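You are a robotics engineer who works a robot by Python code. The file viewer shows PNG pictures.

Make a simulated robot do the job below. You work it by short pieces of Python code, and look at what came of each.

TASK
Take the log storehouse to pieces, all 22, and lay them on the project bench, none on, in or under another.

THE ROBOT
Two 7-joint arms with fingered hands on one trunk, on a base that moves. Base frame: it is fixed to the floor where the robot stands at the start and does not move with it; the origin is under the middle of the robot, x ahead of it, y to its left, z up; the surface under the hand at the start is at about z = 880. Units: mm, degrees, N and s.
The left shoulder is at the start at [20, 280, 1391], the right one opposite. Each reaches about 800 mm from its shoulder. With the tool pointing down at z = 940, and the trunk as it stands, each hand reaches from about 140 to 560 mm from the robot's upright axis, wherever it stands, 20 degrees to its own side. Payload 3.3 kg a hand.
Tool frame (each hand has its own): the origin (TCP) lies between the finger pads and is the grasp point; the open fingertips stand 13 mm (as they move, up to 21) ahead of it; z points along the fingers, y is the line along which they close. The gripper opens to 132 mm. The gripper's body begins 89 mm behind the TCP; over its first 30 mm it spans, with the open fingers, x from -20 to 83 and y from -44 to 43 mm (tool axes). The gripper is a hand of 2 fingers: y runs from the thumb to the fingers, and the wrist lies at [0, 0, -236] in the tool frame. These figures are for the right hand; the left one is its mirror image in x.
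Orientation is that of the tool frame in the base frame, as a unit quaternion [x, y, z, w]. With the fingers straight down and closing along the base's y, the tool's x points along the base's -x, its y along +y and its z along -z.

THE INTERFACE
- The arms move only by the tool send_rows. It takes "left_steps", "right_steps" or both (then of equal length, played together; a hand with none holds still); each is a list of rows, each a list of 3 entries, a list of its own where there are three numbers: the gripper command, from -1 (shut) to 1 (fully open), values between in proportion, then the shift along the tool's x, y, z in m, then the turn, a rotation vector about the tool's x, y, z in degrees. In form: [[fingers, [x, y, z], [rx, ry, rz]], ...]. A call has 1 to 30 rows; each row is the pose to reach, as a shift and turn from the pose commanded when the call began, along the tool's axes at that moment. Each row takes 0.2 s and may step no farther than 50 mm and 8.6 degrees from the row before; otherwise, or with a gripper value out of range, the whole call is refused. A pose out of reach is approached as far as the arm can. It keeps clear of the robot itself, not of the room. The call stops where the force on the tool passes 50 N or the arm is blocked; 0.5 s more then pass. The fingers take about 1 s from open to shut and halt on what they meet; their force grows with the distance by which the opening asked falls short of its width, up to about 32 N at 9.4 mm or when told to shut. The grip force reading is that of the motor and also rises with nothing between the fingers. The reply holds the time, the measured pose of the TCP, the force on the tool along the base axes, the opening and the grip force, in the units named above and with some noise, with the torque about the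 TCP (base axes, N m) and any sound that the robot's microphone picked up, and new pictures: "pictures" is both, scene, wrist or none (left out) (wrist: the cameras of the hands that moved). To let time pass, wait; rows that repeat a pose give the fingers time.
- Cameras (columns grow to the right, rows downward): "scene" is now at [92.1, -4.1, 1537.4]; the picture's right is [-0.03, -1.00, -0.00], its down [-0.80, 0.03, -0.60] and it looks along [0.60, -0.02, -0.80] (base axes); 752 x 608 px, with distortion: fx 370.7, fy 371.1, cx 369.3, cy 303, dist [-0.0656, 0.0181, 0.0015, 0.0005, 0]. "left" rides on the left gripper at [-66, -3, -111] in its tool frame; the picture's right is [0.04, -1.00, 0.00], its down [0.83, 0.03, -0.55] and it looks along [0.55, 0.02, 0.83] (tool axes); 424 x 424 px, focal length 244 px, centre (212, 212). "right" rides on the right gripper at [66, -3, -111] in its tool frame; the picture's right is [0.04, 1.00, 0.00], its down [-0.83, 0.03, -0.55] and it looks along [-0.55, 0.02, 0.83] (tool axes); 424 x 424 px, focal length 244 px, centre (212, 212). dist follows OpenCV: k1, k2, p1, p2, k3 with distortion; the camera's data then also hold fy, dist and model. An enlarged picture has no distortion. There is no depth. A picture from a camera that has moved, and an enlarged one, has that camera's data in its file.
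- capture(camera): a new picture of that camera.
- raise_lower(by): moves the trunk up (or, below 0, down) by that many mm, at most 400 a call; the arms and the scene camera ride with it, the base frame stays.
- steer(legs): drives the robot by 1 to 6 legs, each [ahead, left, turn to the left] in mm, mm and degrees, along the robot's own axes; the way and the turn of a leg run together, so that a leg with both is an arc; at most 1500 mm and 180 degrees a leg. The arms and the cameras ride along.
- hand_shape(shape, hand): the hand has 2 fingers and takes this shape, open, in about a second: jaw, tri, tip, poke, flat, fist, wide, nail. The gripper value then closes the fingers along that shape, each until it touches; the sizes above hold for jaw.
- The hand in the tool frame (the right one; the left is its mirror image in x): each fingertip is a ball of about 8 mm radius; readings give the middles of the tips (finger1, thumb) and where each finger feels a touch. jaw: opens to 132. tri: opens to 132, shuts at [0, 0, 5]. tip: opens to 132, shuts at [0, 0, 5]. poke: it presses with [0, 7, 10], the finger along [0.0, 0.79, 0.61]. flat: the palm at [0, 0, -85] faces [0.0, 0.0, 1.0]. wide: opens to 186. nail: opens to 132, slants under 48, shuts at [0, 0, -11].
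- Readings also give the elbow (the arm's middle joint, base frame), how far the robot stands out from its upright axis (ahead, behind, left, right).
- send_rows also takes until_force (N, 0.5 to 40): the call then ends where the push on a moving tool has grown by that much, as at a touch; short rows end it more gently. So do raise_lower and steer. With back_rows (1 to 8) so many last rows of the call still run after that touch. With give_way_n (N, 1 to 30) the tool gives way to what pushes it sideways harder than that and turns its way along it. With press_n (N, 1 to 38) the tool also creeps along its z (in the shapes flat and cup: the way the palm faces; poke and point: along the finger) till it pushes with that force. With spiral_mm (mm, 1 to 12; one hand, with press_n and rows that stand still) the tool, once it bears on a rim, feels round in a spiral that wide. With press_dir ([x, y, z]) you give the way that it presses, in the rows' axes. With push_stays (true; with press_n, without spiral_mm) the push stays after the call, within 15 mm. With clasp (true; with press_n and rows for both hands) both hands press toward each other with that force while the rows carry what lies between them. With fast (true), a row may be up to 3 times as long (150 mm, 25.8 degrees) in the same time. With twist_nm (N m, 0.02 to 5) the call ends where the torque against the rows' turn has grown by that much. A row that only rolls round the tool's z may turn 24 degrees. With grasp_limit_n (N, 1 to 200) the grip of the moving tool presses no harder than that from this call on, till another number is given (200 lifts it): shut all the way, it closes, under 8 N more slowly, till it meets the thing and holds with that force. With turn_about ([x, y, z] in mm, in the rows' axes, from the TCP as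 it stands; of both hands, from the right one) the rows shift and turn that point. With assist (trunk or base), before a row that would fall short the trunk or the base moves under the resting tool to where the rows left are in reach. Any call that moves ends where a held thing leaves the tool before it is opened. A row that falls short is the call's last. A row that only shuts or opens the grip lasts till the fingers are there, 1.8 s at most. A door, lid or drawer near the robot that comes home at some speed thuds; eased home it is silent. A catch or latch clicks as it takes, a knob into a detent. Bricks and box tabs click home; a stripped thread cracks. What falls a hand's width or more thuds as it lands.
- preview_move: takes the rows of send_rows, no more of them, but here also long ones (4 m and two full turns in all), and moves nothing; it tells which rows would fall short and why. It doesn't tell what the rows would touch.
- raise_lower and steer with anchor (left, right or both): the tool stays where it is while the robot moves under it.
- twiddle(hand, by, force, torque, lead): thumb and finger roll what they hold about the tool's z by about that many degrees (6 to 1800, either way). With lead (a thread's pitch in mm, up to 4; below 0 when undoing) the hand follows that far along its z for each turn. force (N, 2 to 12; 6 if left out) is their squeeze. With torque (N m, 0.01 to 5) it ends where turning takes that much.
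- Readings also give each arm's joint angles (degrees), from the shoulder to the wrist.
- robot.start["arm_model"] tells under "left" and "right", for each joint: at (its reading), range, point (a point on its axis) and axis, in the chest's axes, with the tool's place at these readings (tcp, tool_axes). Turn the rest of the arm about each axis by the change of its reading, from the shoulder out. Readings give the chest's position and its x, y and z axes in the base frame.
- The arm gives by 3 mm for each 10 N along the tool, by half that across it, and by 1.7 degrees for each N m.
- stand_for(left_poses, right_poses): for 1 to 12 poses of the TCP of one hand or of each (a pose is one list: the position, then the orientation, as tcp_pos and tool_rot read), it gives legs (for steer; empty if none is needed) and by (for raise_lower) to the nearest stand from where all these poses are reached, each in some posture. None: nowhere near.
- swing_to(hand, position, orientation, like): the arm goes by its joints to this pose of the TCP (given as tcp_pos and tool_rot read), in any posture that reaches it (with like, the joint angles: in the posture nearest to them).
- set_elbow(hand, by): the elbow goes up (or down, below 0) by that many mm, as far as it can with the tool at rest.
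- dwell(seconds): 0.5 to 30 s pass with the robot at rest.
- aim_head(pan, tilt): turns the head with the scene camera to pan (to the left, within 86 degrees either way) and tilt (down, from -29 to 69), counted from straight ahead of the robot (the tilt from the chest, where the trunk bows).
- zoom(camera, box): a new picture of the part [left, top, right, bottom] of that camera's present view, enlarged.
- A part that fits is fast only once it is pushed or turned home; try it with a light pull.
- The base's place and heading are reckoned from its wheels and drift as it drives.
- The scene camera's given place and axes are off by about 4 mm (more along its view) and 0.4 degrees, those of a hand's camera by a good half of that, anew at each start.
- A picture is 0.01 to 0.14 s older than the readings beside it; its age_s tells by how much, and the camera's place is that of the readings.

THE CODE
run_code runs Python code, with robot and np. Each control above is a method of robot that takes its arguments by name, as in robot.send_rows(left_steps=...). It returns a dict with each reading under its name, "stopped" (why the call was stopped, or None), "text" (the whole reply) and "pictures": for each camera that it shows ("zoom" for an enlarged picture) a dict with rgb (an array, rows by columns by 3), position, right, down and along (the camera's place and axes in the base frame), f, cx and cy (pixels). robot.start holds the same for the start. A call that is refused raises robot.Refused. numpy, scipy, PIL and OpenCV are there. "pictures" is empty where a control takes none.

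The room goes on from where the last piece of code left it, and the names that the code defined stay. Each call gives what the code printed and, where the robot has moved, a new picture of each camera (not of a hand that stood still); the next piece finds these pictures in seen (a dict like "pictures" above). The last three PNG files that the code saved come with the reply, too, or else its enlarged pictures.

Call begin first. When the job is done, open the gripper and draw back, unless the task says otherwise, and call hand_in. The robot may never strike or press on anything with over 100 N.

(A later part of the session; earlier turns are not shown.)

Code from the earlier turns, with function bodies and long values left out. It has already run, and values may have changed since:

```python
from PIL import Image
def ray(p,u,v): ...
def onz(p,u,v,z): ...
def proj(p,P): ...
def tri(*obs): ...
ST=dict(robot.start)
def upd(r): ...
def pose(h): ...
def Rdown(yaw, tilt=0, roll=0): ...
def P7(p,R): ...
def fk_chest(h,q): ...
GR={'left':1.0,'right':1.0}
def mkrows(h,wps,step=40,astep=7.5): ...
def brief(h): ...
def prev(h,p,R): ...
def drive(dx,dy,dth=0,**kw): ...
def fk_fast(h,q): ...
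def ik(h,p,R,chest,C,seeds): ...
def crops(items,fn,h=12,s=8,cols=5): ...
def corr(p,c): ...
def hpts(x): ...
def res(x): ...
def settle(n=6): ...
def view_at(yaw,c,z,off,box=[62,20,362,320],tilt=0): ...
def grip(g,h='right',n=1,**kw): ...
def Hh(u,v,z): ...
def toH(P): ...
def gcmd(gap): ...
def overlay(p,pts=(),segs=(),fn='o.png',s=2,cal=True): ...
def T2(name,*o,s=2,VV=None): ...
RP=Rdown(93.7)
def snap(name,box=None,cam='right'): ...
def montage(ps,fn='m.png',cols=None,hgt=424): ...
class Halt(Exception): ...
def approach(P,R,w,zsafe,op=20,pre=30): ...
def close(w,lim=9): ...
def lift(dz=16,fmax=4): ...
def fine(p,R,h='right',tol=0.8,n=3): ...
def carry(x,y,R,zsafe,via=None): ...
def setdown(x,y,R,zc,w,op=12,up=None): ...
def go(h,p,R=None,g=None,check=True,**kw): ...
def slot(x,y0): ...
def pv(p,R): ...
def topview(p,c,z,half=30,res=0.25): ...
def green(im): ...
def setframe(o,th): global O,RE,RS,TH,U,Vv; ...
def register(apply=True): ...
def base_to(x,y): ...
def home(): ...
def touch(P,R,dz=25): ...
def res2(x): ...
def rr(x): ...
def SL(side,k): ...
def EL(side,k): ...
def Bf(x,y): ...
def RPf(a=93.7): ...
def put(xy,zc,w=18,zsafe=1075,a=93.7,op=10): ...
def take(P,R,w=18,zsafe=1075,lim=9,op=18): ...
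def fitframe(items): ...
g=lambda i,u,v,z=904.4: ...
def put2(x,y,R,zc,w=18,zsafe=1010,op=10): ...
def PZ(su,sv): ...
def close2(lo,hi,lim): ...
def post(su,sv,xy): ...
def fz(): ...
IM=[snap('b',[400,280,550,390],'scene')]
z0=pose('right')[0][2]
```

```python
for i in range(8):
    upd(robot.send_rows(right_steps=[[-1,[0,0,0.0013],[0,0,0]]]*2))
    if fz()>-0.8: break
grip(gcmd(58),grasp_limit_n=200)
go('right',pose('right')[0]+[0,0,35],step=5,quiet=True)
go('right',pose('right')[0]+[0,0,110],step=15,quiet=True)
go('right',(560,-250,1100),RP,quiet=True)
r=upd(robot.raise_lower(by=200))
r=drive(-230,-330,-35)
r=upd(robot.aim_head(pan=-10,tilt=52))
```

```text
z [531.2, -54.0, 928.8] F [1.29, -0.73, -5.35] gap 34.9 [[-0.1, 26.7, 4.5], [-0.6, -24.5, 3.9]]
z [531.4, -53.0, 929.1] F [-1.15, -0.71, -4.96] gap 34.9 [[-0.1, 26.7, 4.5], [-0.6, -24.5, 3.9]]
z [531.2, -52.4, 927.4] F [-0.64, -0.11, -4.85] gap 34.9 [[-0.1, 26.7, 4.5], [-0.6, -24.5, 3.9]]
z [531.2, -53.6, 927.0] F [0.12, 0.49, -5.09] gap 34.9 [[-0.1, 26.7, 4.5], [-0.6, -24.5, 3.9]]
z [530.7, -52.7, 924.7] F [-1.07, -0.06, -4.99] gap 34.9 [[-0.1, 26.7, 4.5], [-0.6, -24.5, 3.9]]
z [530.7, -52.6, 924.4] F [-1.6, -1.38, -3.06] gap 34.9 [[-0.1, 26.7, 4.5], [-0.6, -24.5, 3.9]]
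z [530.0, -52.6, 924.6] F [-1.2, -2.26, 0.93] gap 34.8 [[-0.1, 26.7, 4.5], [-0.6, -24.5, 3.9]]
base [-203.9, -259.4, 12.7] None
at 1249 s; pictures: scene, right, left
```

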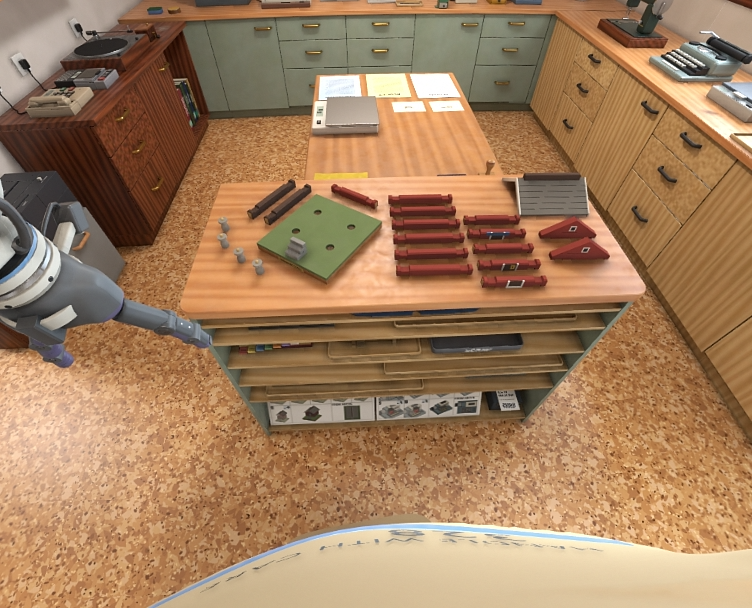

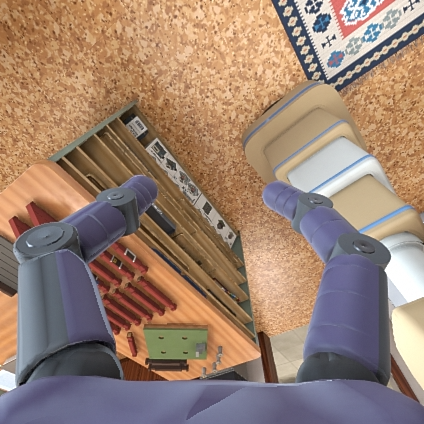

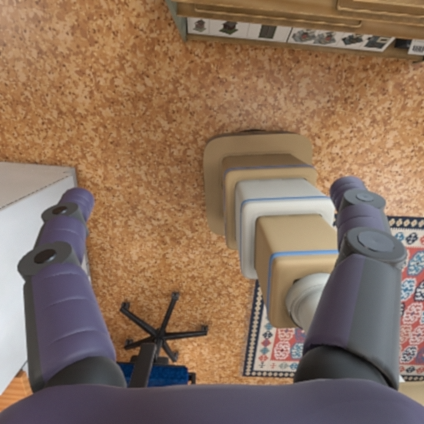

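```python
settle()
k=robot.zoom(camera='scene',box=[265,378,385,442])['pictures']['zoom']
l=robot.zoom(camera='scene',box=[200,160,410,310])['pictures']['zoom']
m=robot.zoom(camera='scene',box=[375,150,635,320])['pictures']['zoom']
```

```text
at 1250 s; pictures: scene, 1679_zoom.png, 1680_zoom.png, 1681_zoom.png
```

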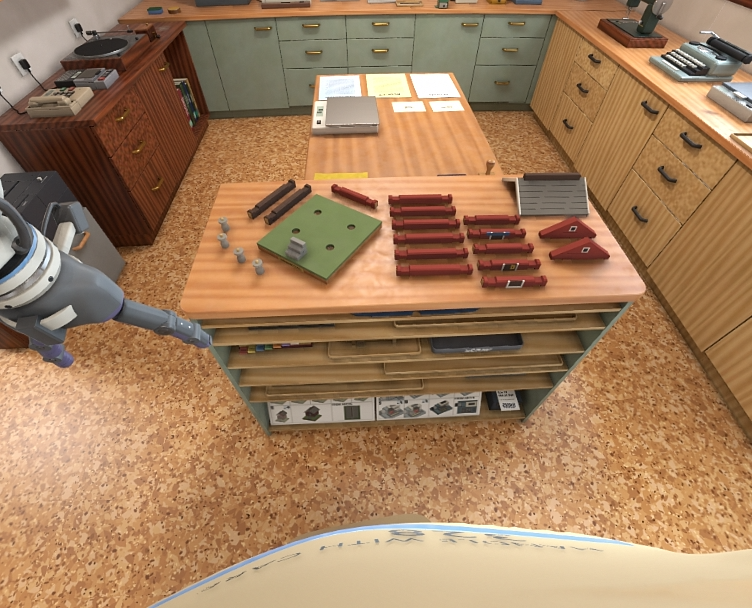

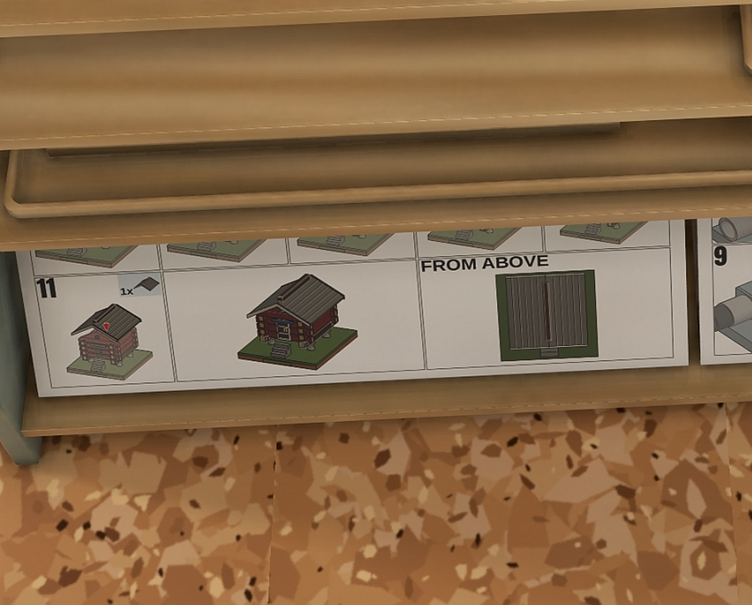

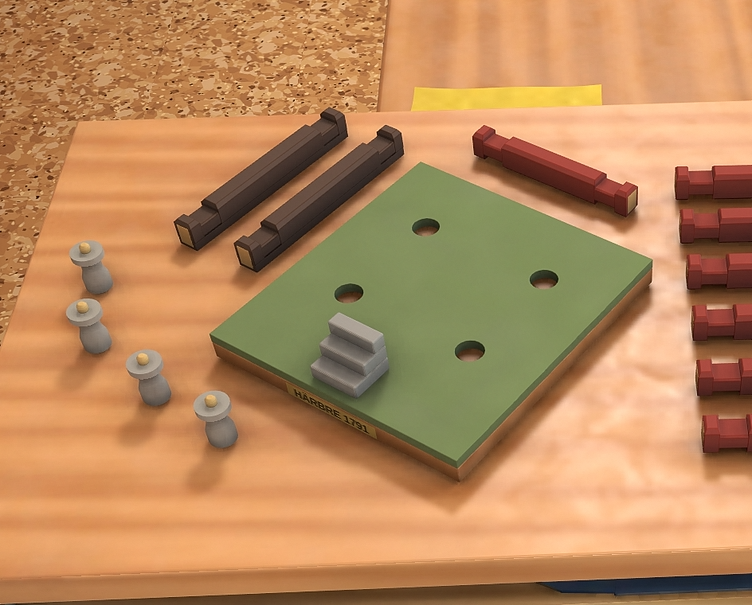

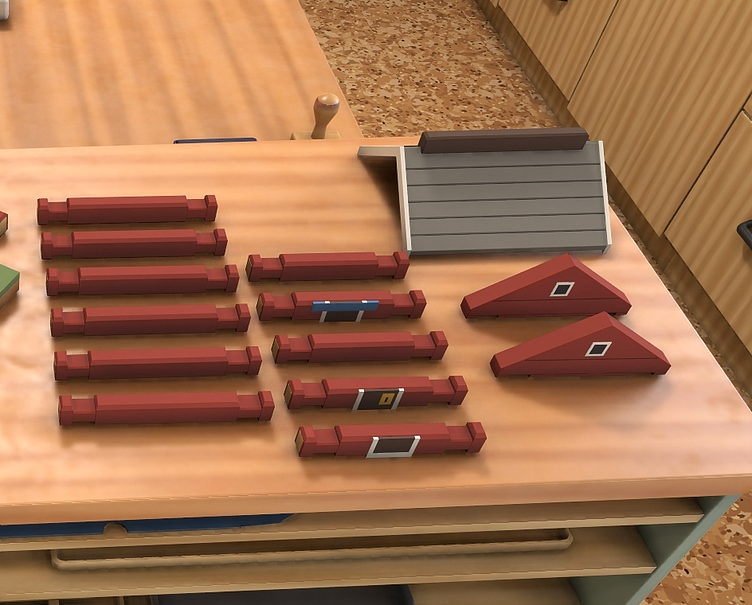

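```python
print(ST['left_tcp_pos'],ST['right_tcp_pos'],ST['left_elbow'],ST['right_elbow'],ST['stands out'],ST['trunk travel left (down, up)'])
L=robot.capture(camera='left')['pictures']['left']
print('chair',onz(L,176,294,0),onz(L,205,328,0),'cabinet',onz(L,76,167,0))
if ST['right_tcp_pos'][0]<280 and ST['left_tcp_pos'][0]<250:
    r=upd(robot.raise_lower(by=-300)); print(r['stopped'],ST['left_tcp_pos'],ST['right_tcp_pos'],ST['stands out'])
    r=upd(robot.aim_head(pan=-5,tilt=55))
```

```text
[75.2, 8.8, 1201.3] [44.8, -829.4, 1299.9] [-41.4, 189.9, 1512.0] [47.5, -607.5, 1615.9] [394.0, 297.0, 462.0, 686.0] [-671.0, 90.0]
chair [-1093.08    57.       0.  ] [-1372.69  -194.32     0.  ] cabinet [-312.27  706.16    0.  ]
None [72.9, 8.9, 901.8] [43.8, -828.9, 998.6] [393.0, 297.0, 462.0, 685.0]
at 1256 s; pictures: scene, right, left
```

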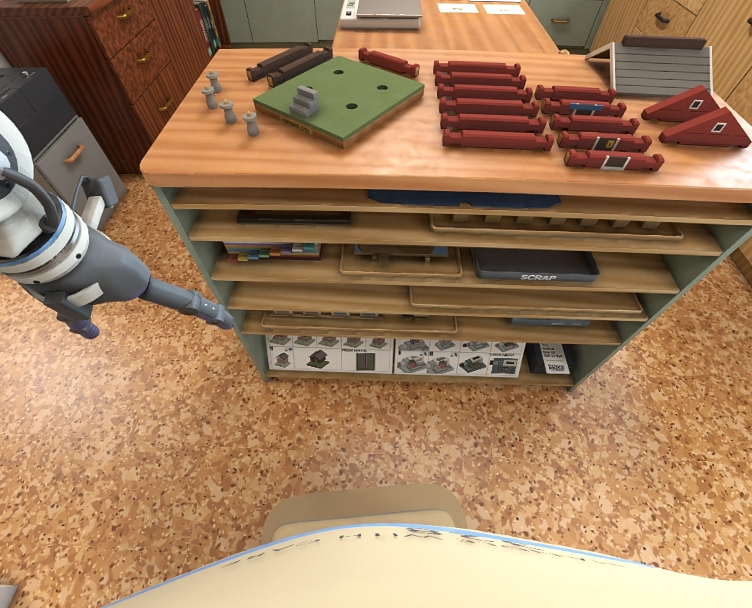

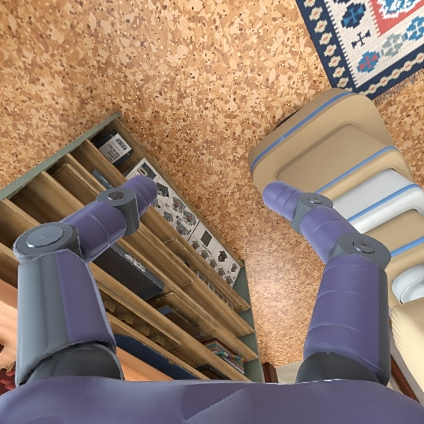

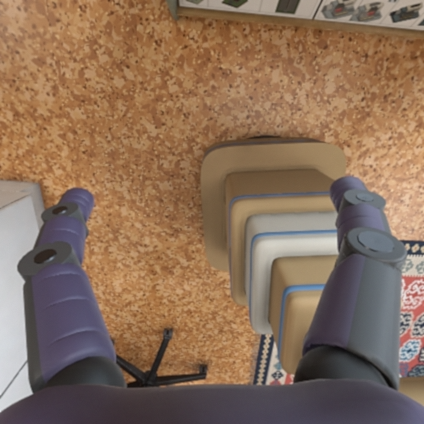

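```python
r=upd(robot.raise_lower(by=-350)); print(r['stopped'],ST['left_tcp_pos'],ST['right_tcp_pos'],ST['stands out'],ST['chest position'])
r=upd(robot.aim_head(pan=5,tilt=45)); settle()
S=robot.capture(camera='scene')['pictures']['scene']
a=proj(S,(400,165,250)); b=proj(S,(420,-340,20)); print(a,b,S['position'])
box=[int(a[0]-20),int(a[1]-25),int(b[0]+20),int(b[1]+25)]
k=robot.zoom(camera='scene',box=box)['pictures']['zoom']
```

```text
None [70.4, 9.1, 502.6] [43.8, -829.4, 649.4] [427.0, 297.0, 464.0, 685.0] [-116.4, -241.1, 738.6]
[260.71 351.67] [477.77 457.35] [  12.7 -204.9  883.9]
at 1263 s; pictures: scene, right, left, 1692_zoom.png
```

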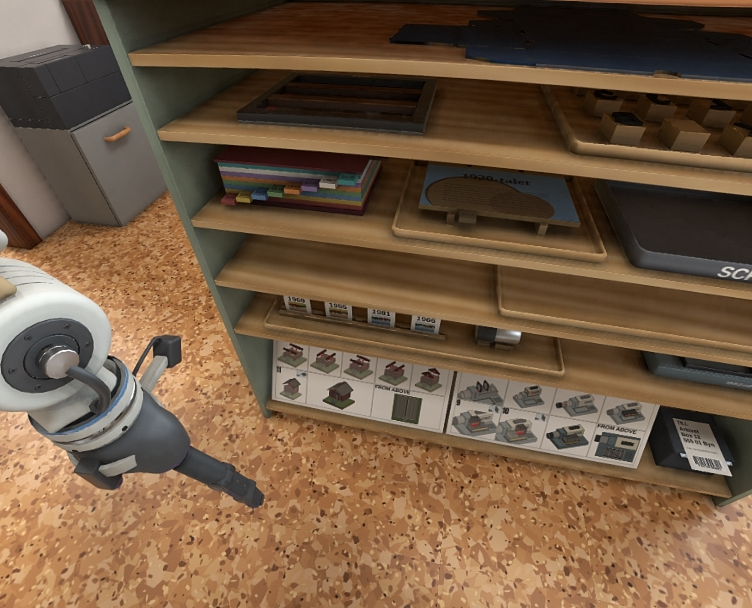

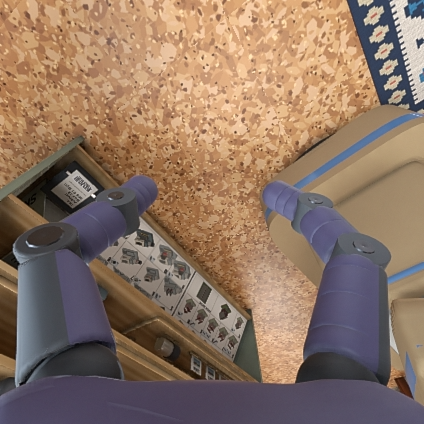

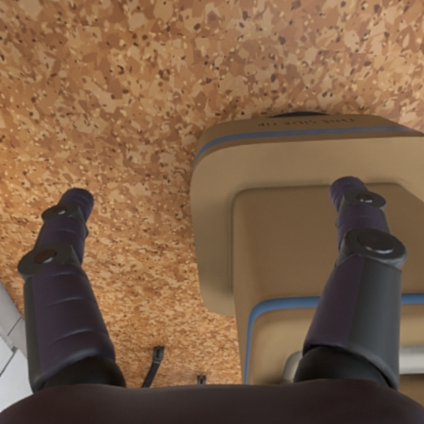

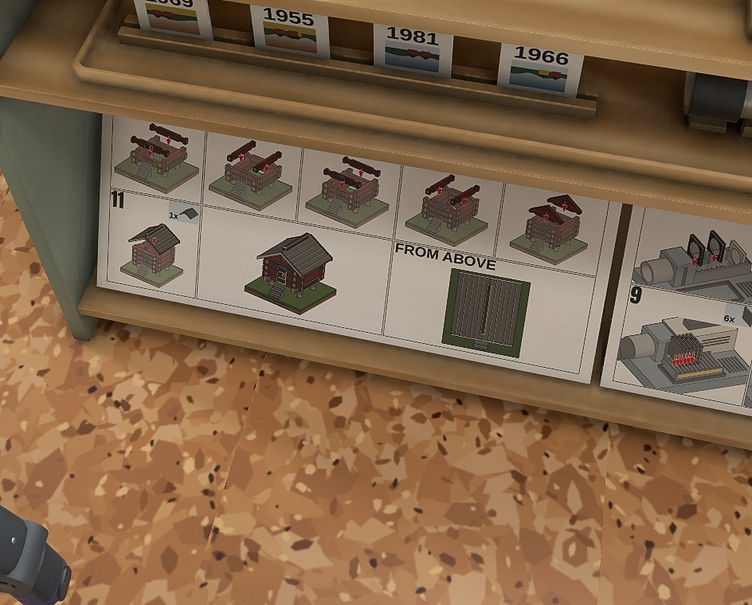

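```python
k=robot.zoom(camera='right',box=[168,272,258,362])['pictures']['zoom']
Image.fromarray(k['rgb']).resize((848,848),Image.LANCZOS).rotate(-130,expand=True,resample=Image.BICUBIC).save('k.png')
Rk=robot.capture(camera='right')['pictures']['right']
print(tri((S,271,401),(Rk,247,320)), tri((S,443,433),(Rk,197,275)))
print(ST['right_tool_rot'],ST['right_joint angles'],ST['right_elbow'])
```

```text
(array([391.68, 176.14,  57.35]), [2.9, 2.9]) (array([ 426.18, -247.91,   83.65]), [2.8, 2.8])
[-0.492, 0.87, 0.002, 0.002] [165.8, 28.8, 51.8, 104.0, 83.5, 43.8, -17.0] [125.1, -636.4, 940.5]
at 1263 s; pictures: k.png
```

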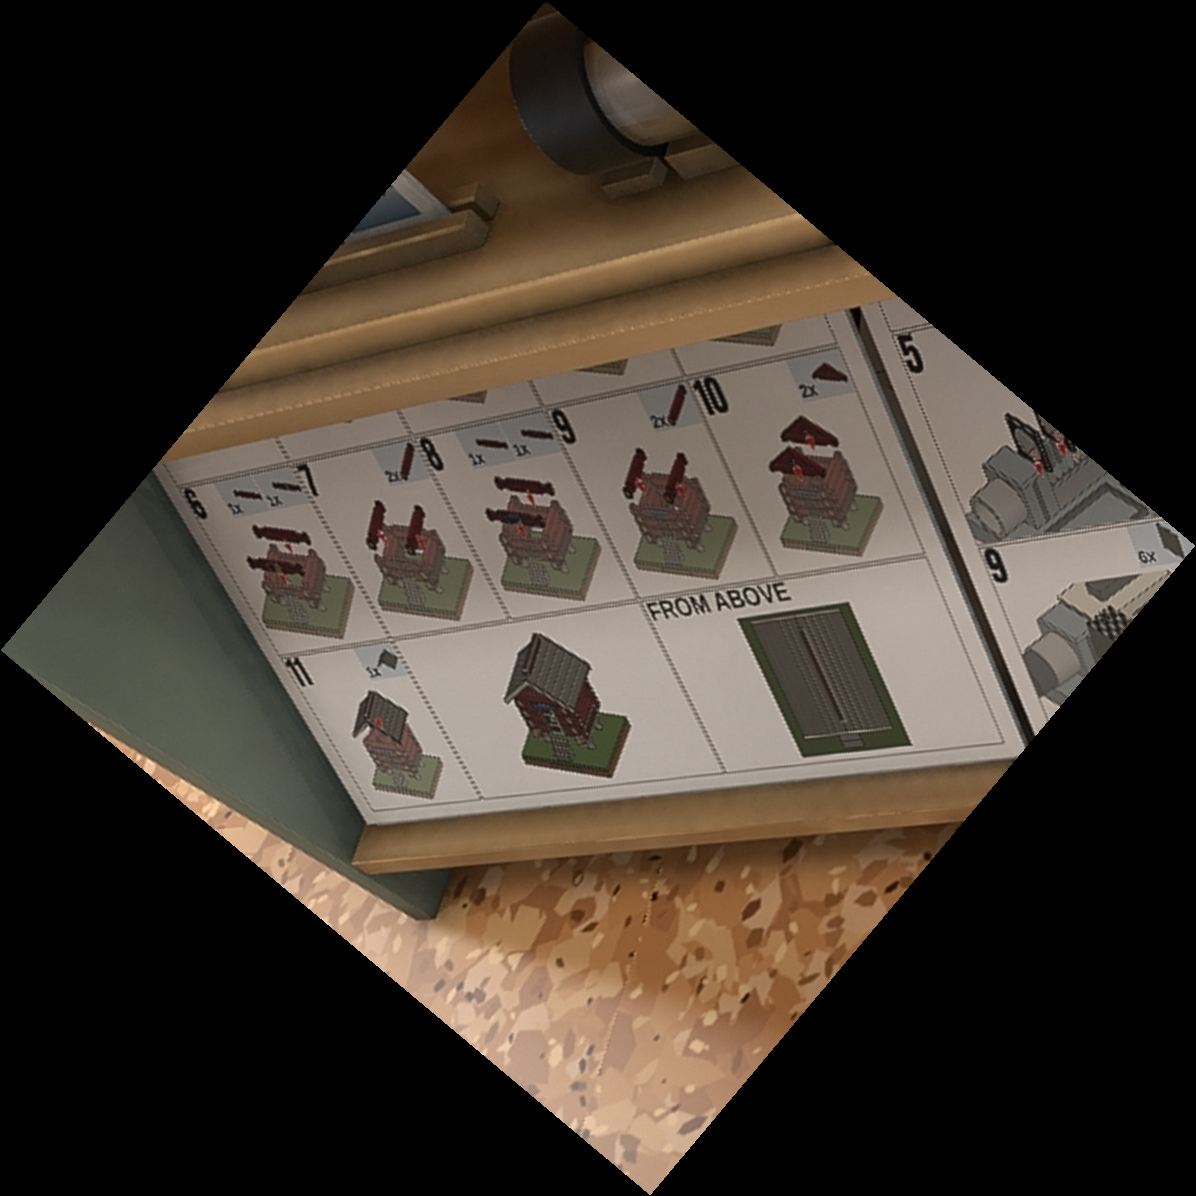

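```python
GR['left']=1.0
print(ST['left_joint angles'],ST['left_elbow'])
for p,R in [((110,80,480),Rdown(95)),((110,80,450),Rdown(182)),((150,80,330),Rdown(182,-20))]:
    print(R.apply([0,0,1]),R.apply([0.55,0.02,0.83]))
    try: go('left',p,R,step=25)
    except Halt as e: print(e); break
    print(ST['left_elbow'],ST['stands out'])
upd(robot.dwell(seconds=1.5))
```

```text
[132.2, 30.7, -88.1, 143.7, -83.5, 18.8, -65.8] [52.5, 213.7, 817.0]
[ 0.  0. -1.] [ 0.03 -0.55 -0.83]
left p=[111.7  78.2 479. ] F=[0.1, 0.1, -0.2] gap=132.0 gf=0.1 stop=None err=2.7mm 0.4deg
[5.3, 251.9, 836.9] [465.0, 297.0, 520.0, 685.0]
[ 0.  0. -1.] [ 0.55 -0.   -0.83]
left p=[109.6  81.2 449.4] F=[0.1, 0.4, 0.1] gap=132.0 gf=0.2 stop=None err=1.4mm 0.3deg
[16.7, 251.0, 816.4] [416.0, 297.0, 519.0, 685.0]
[-0.34 -0.01 -0.94] [ 0.23 -0.01 -0.97]
left p=[153.4  79.6 330.5] F=[-0.6, 0.7, -0.3] gap=132.0 gf=0.0 stop=None err=3.5mm 0.4deg
[97.4, 165.6, 725.5] [555.0, 297.0, 426.0, 685.0]
at 1272 s; pictures: scene, left
```

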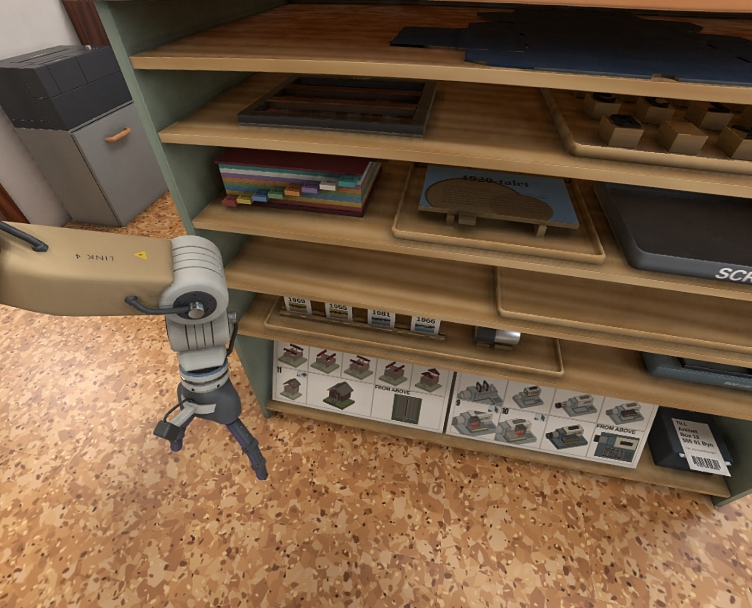

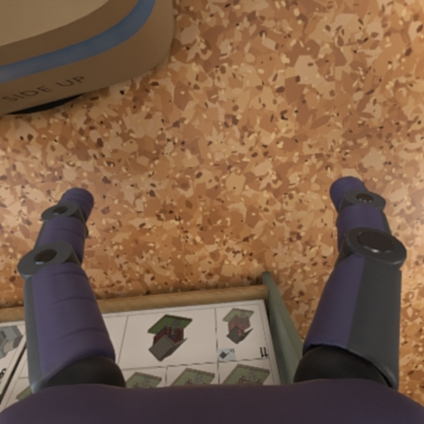

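```python
go('left',(200,80,330),Rdown(182,22),step=20,astep=5)
upd(robot.dwell(seconds=2))
print(ST['stands out'])
Lk=robot.capture(camera='left')['pictures']['left']
a=proj(Lk,(440,170,230)); b=proj(Lk,(500,-150,350)); print(a,b)
k=robot.zoom(camera='left',box=[100,200,300,400])['pictures']['zoom']
Image.fromarray(k['rgb']).resize((848,848),Image.LANCZOS).rotate(180).save('k.png')
```

```text
left p=[199.   81.8 330.7] F=[-0.2, 0.1, -0.5] gap=132.0 gf=0.0 stop=None err=2.2mm 0.2deg
[494.0, 297.0, 514.0, 685.0]
[268.09 241.83] [ 58.9  334.61]
at 1276 s; pictures: scene, left, k.png
```

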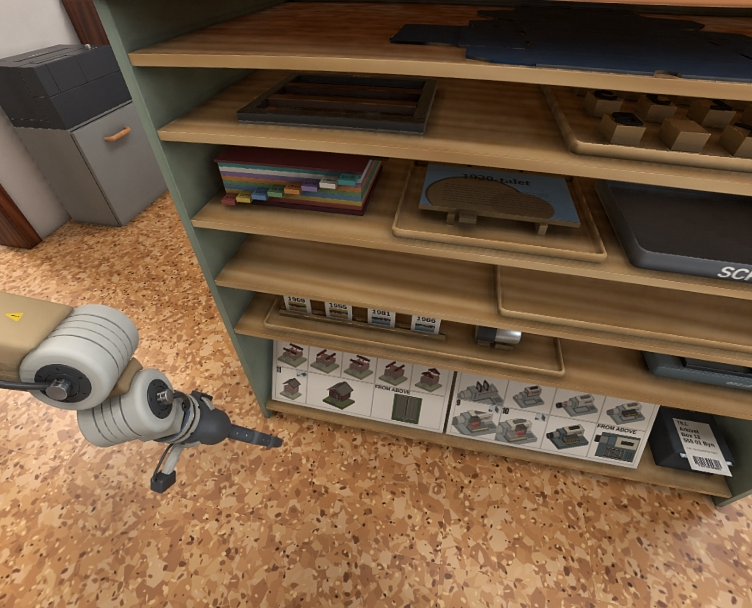

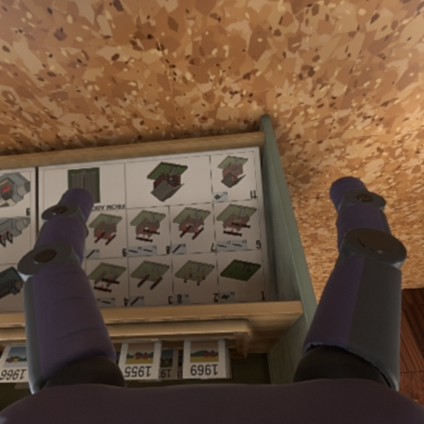

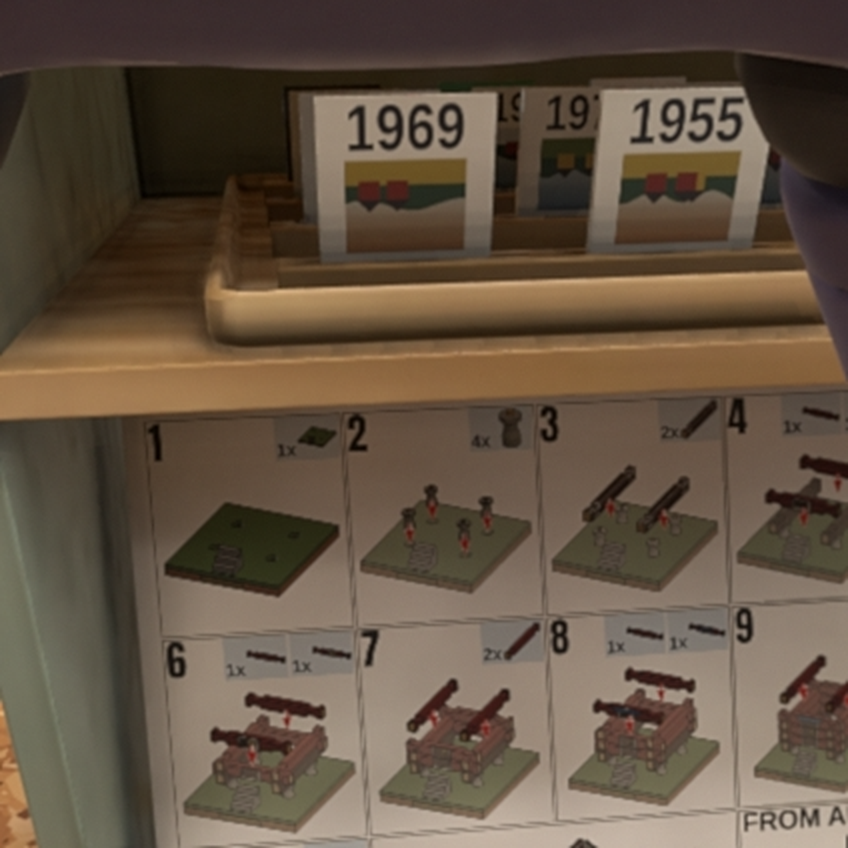

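```python
go('left',(110,80,470),Rdown(182),step=20,astep=5)
r=upd(robot.raise_lower(by=350)); r=upd(robot.raise_lower(by=350)); print(r['stopped'])
grip(1)
r=upd(robot.aim_head(pan=-15,tilt=42)); settle()
print(ST['left_tcp_pos'],ST['right_tcp_pos'],ST['left_finger_gap'],ST['right_finger_gap'])
S=robot.capture(camera='scene')['pictures']['scene']
c=np.array([proj(S,(x,y,z)) for x in(360,930) for y in(240,-900) for z in (881,960)]); lo=c.min(0)-8; hi=c.max(0)+8; mid=(lo[0]+hi[0])/2
z1=robot.zoom(camera='scene',box=[int(lo[0]),int(lo[1]),int(mid+30),int(hi[1])])
z2=robot.zoom(camera='scene',box=[int(mid-30),int(lo[1]),int(hi[0]),int(hi[1])])
q=proj(S,(690,-640,890)); z3=robot.zoom(camera='scene',box=[int(q[0]-45),int(q[1]-36),int(q[0]+45),int(q[1]+36)])
```

```text
left p=[111.2  79.9 469.5] F=[-0.7, 0.5, -0.5] gap=132.0 gf=0.0 stop=None err=1.3mm 0.6deg
None
[110.5, 78.9, 1169.1] [42.9, -829.5, 1348.4] 132.0 130.7
at 1293 s; pictures: scene, right, left, 1719_zoom.png, 1720_zoom.png, 1721_zoom.png
```

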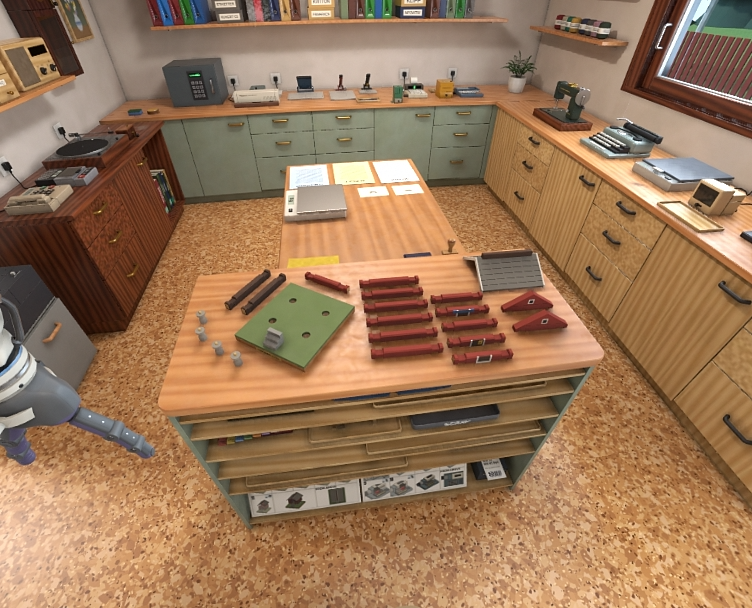

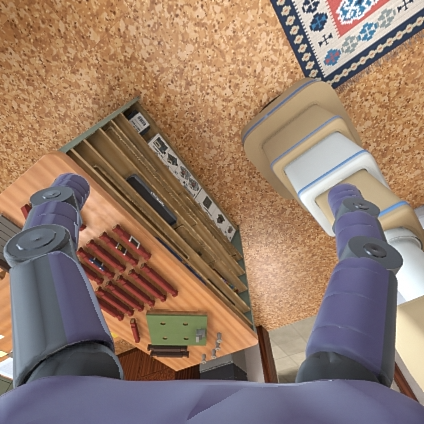

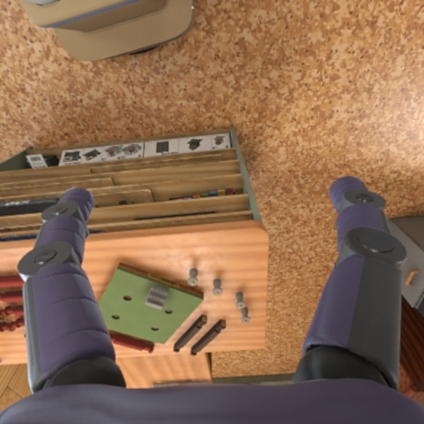

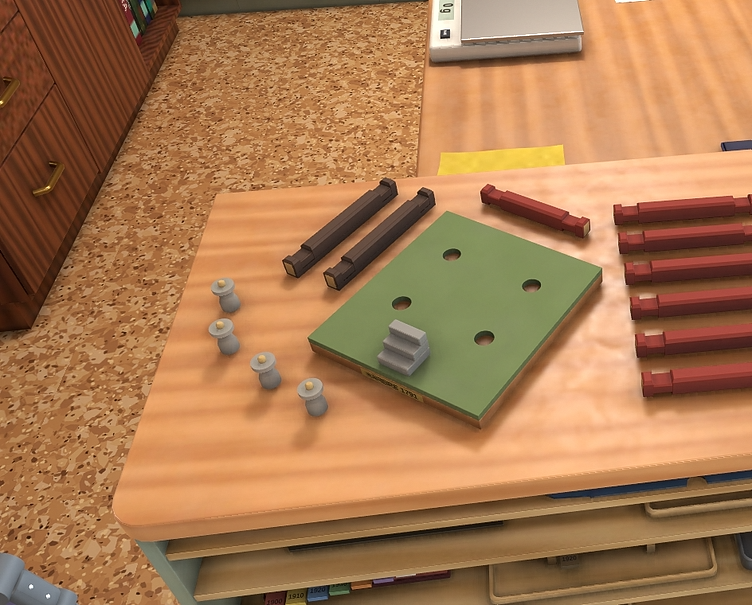

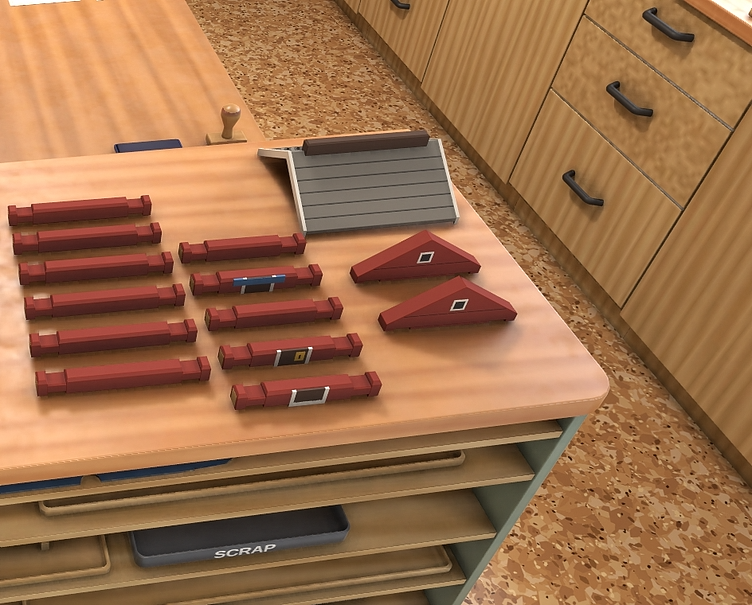

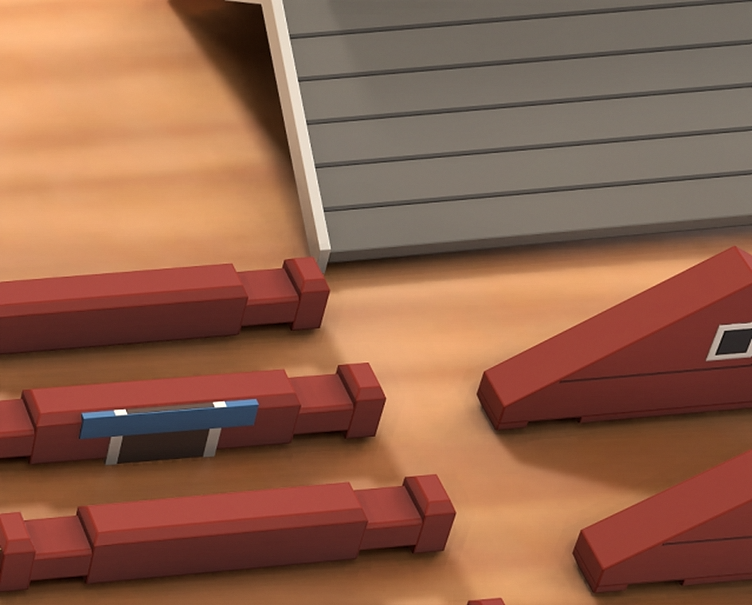

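Request:
hand_in()

```text
Handed in.
```

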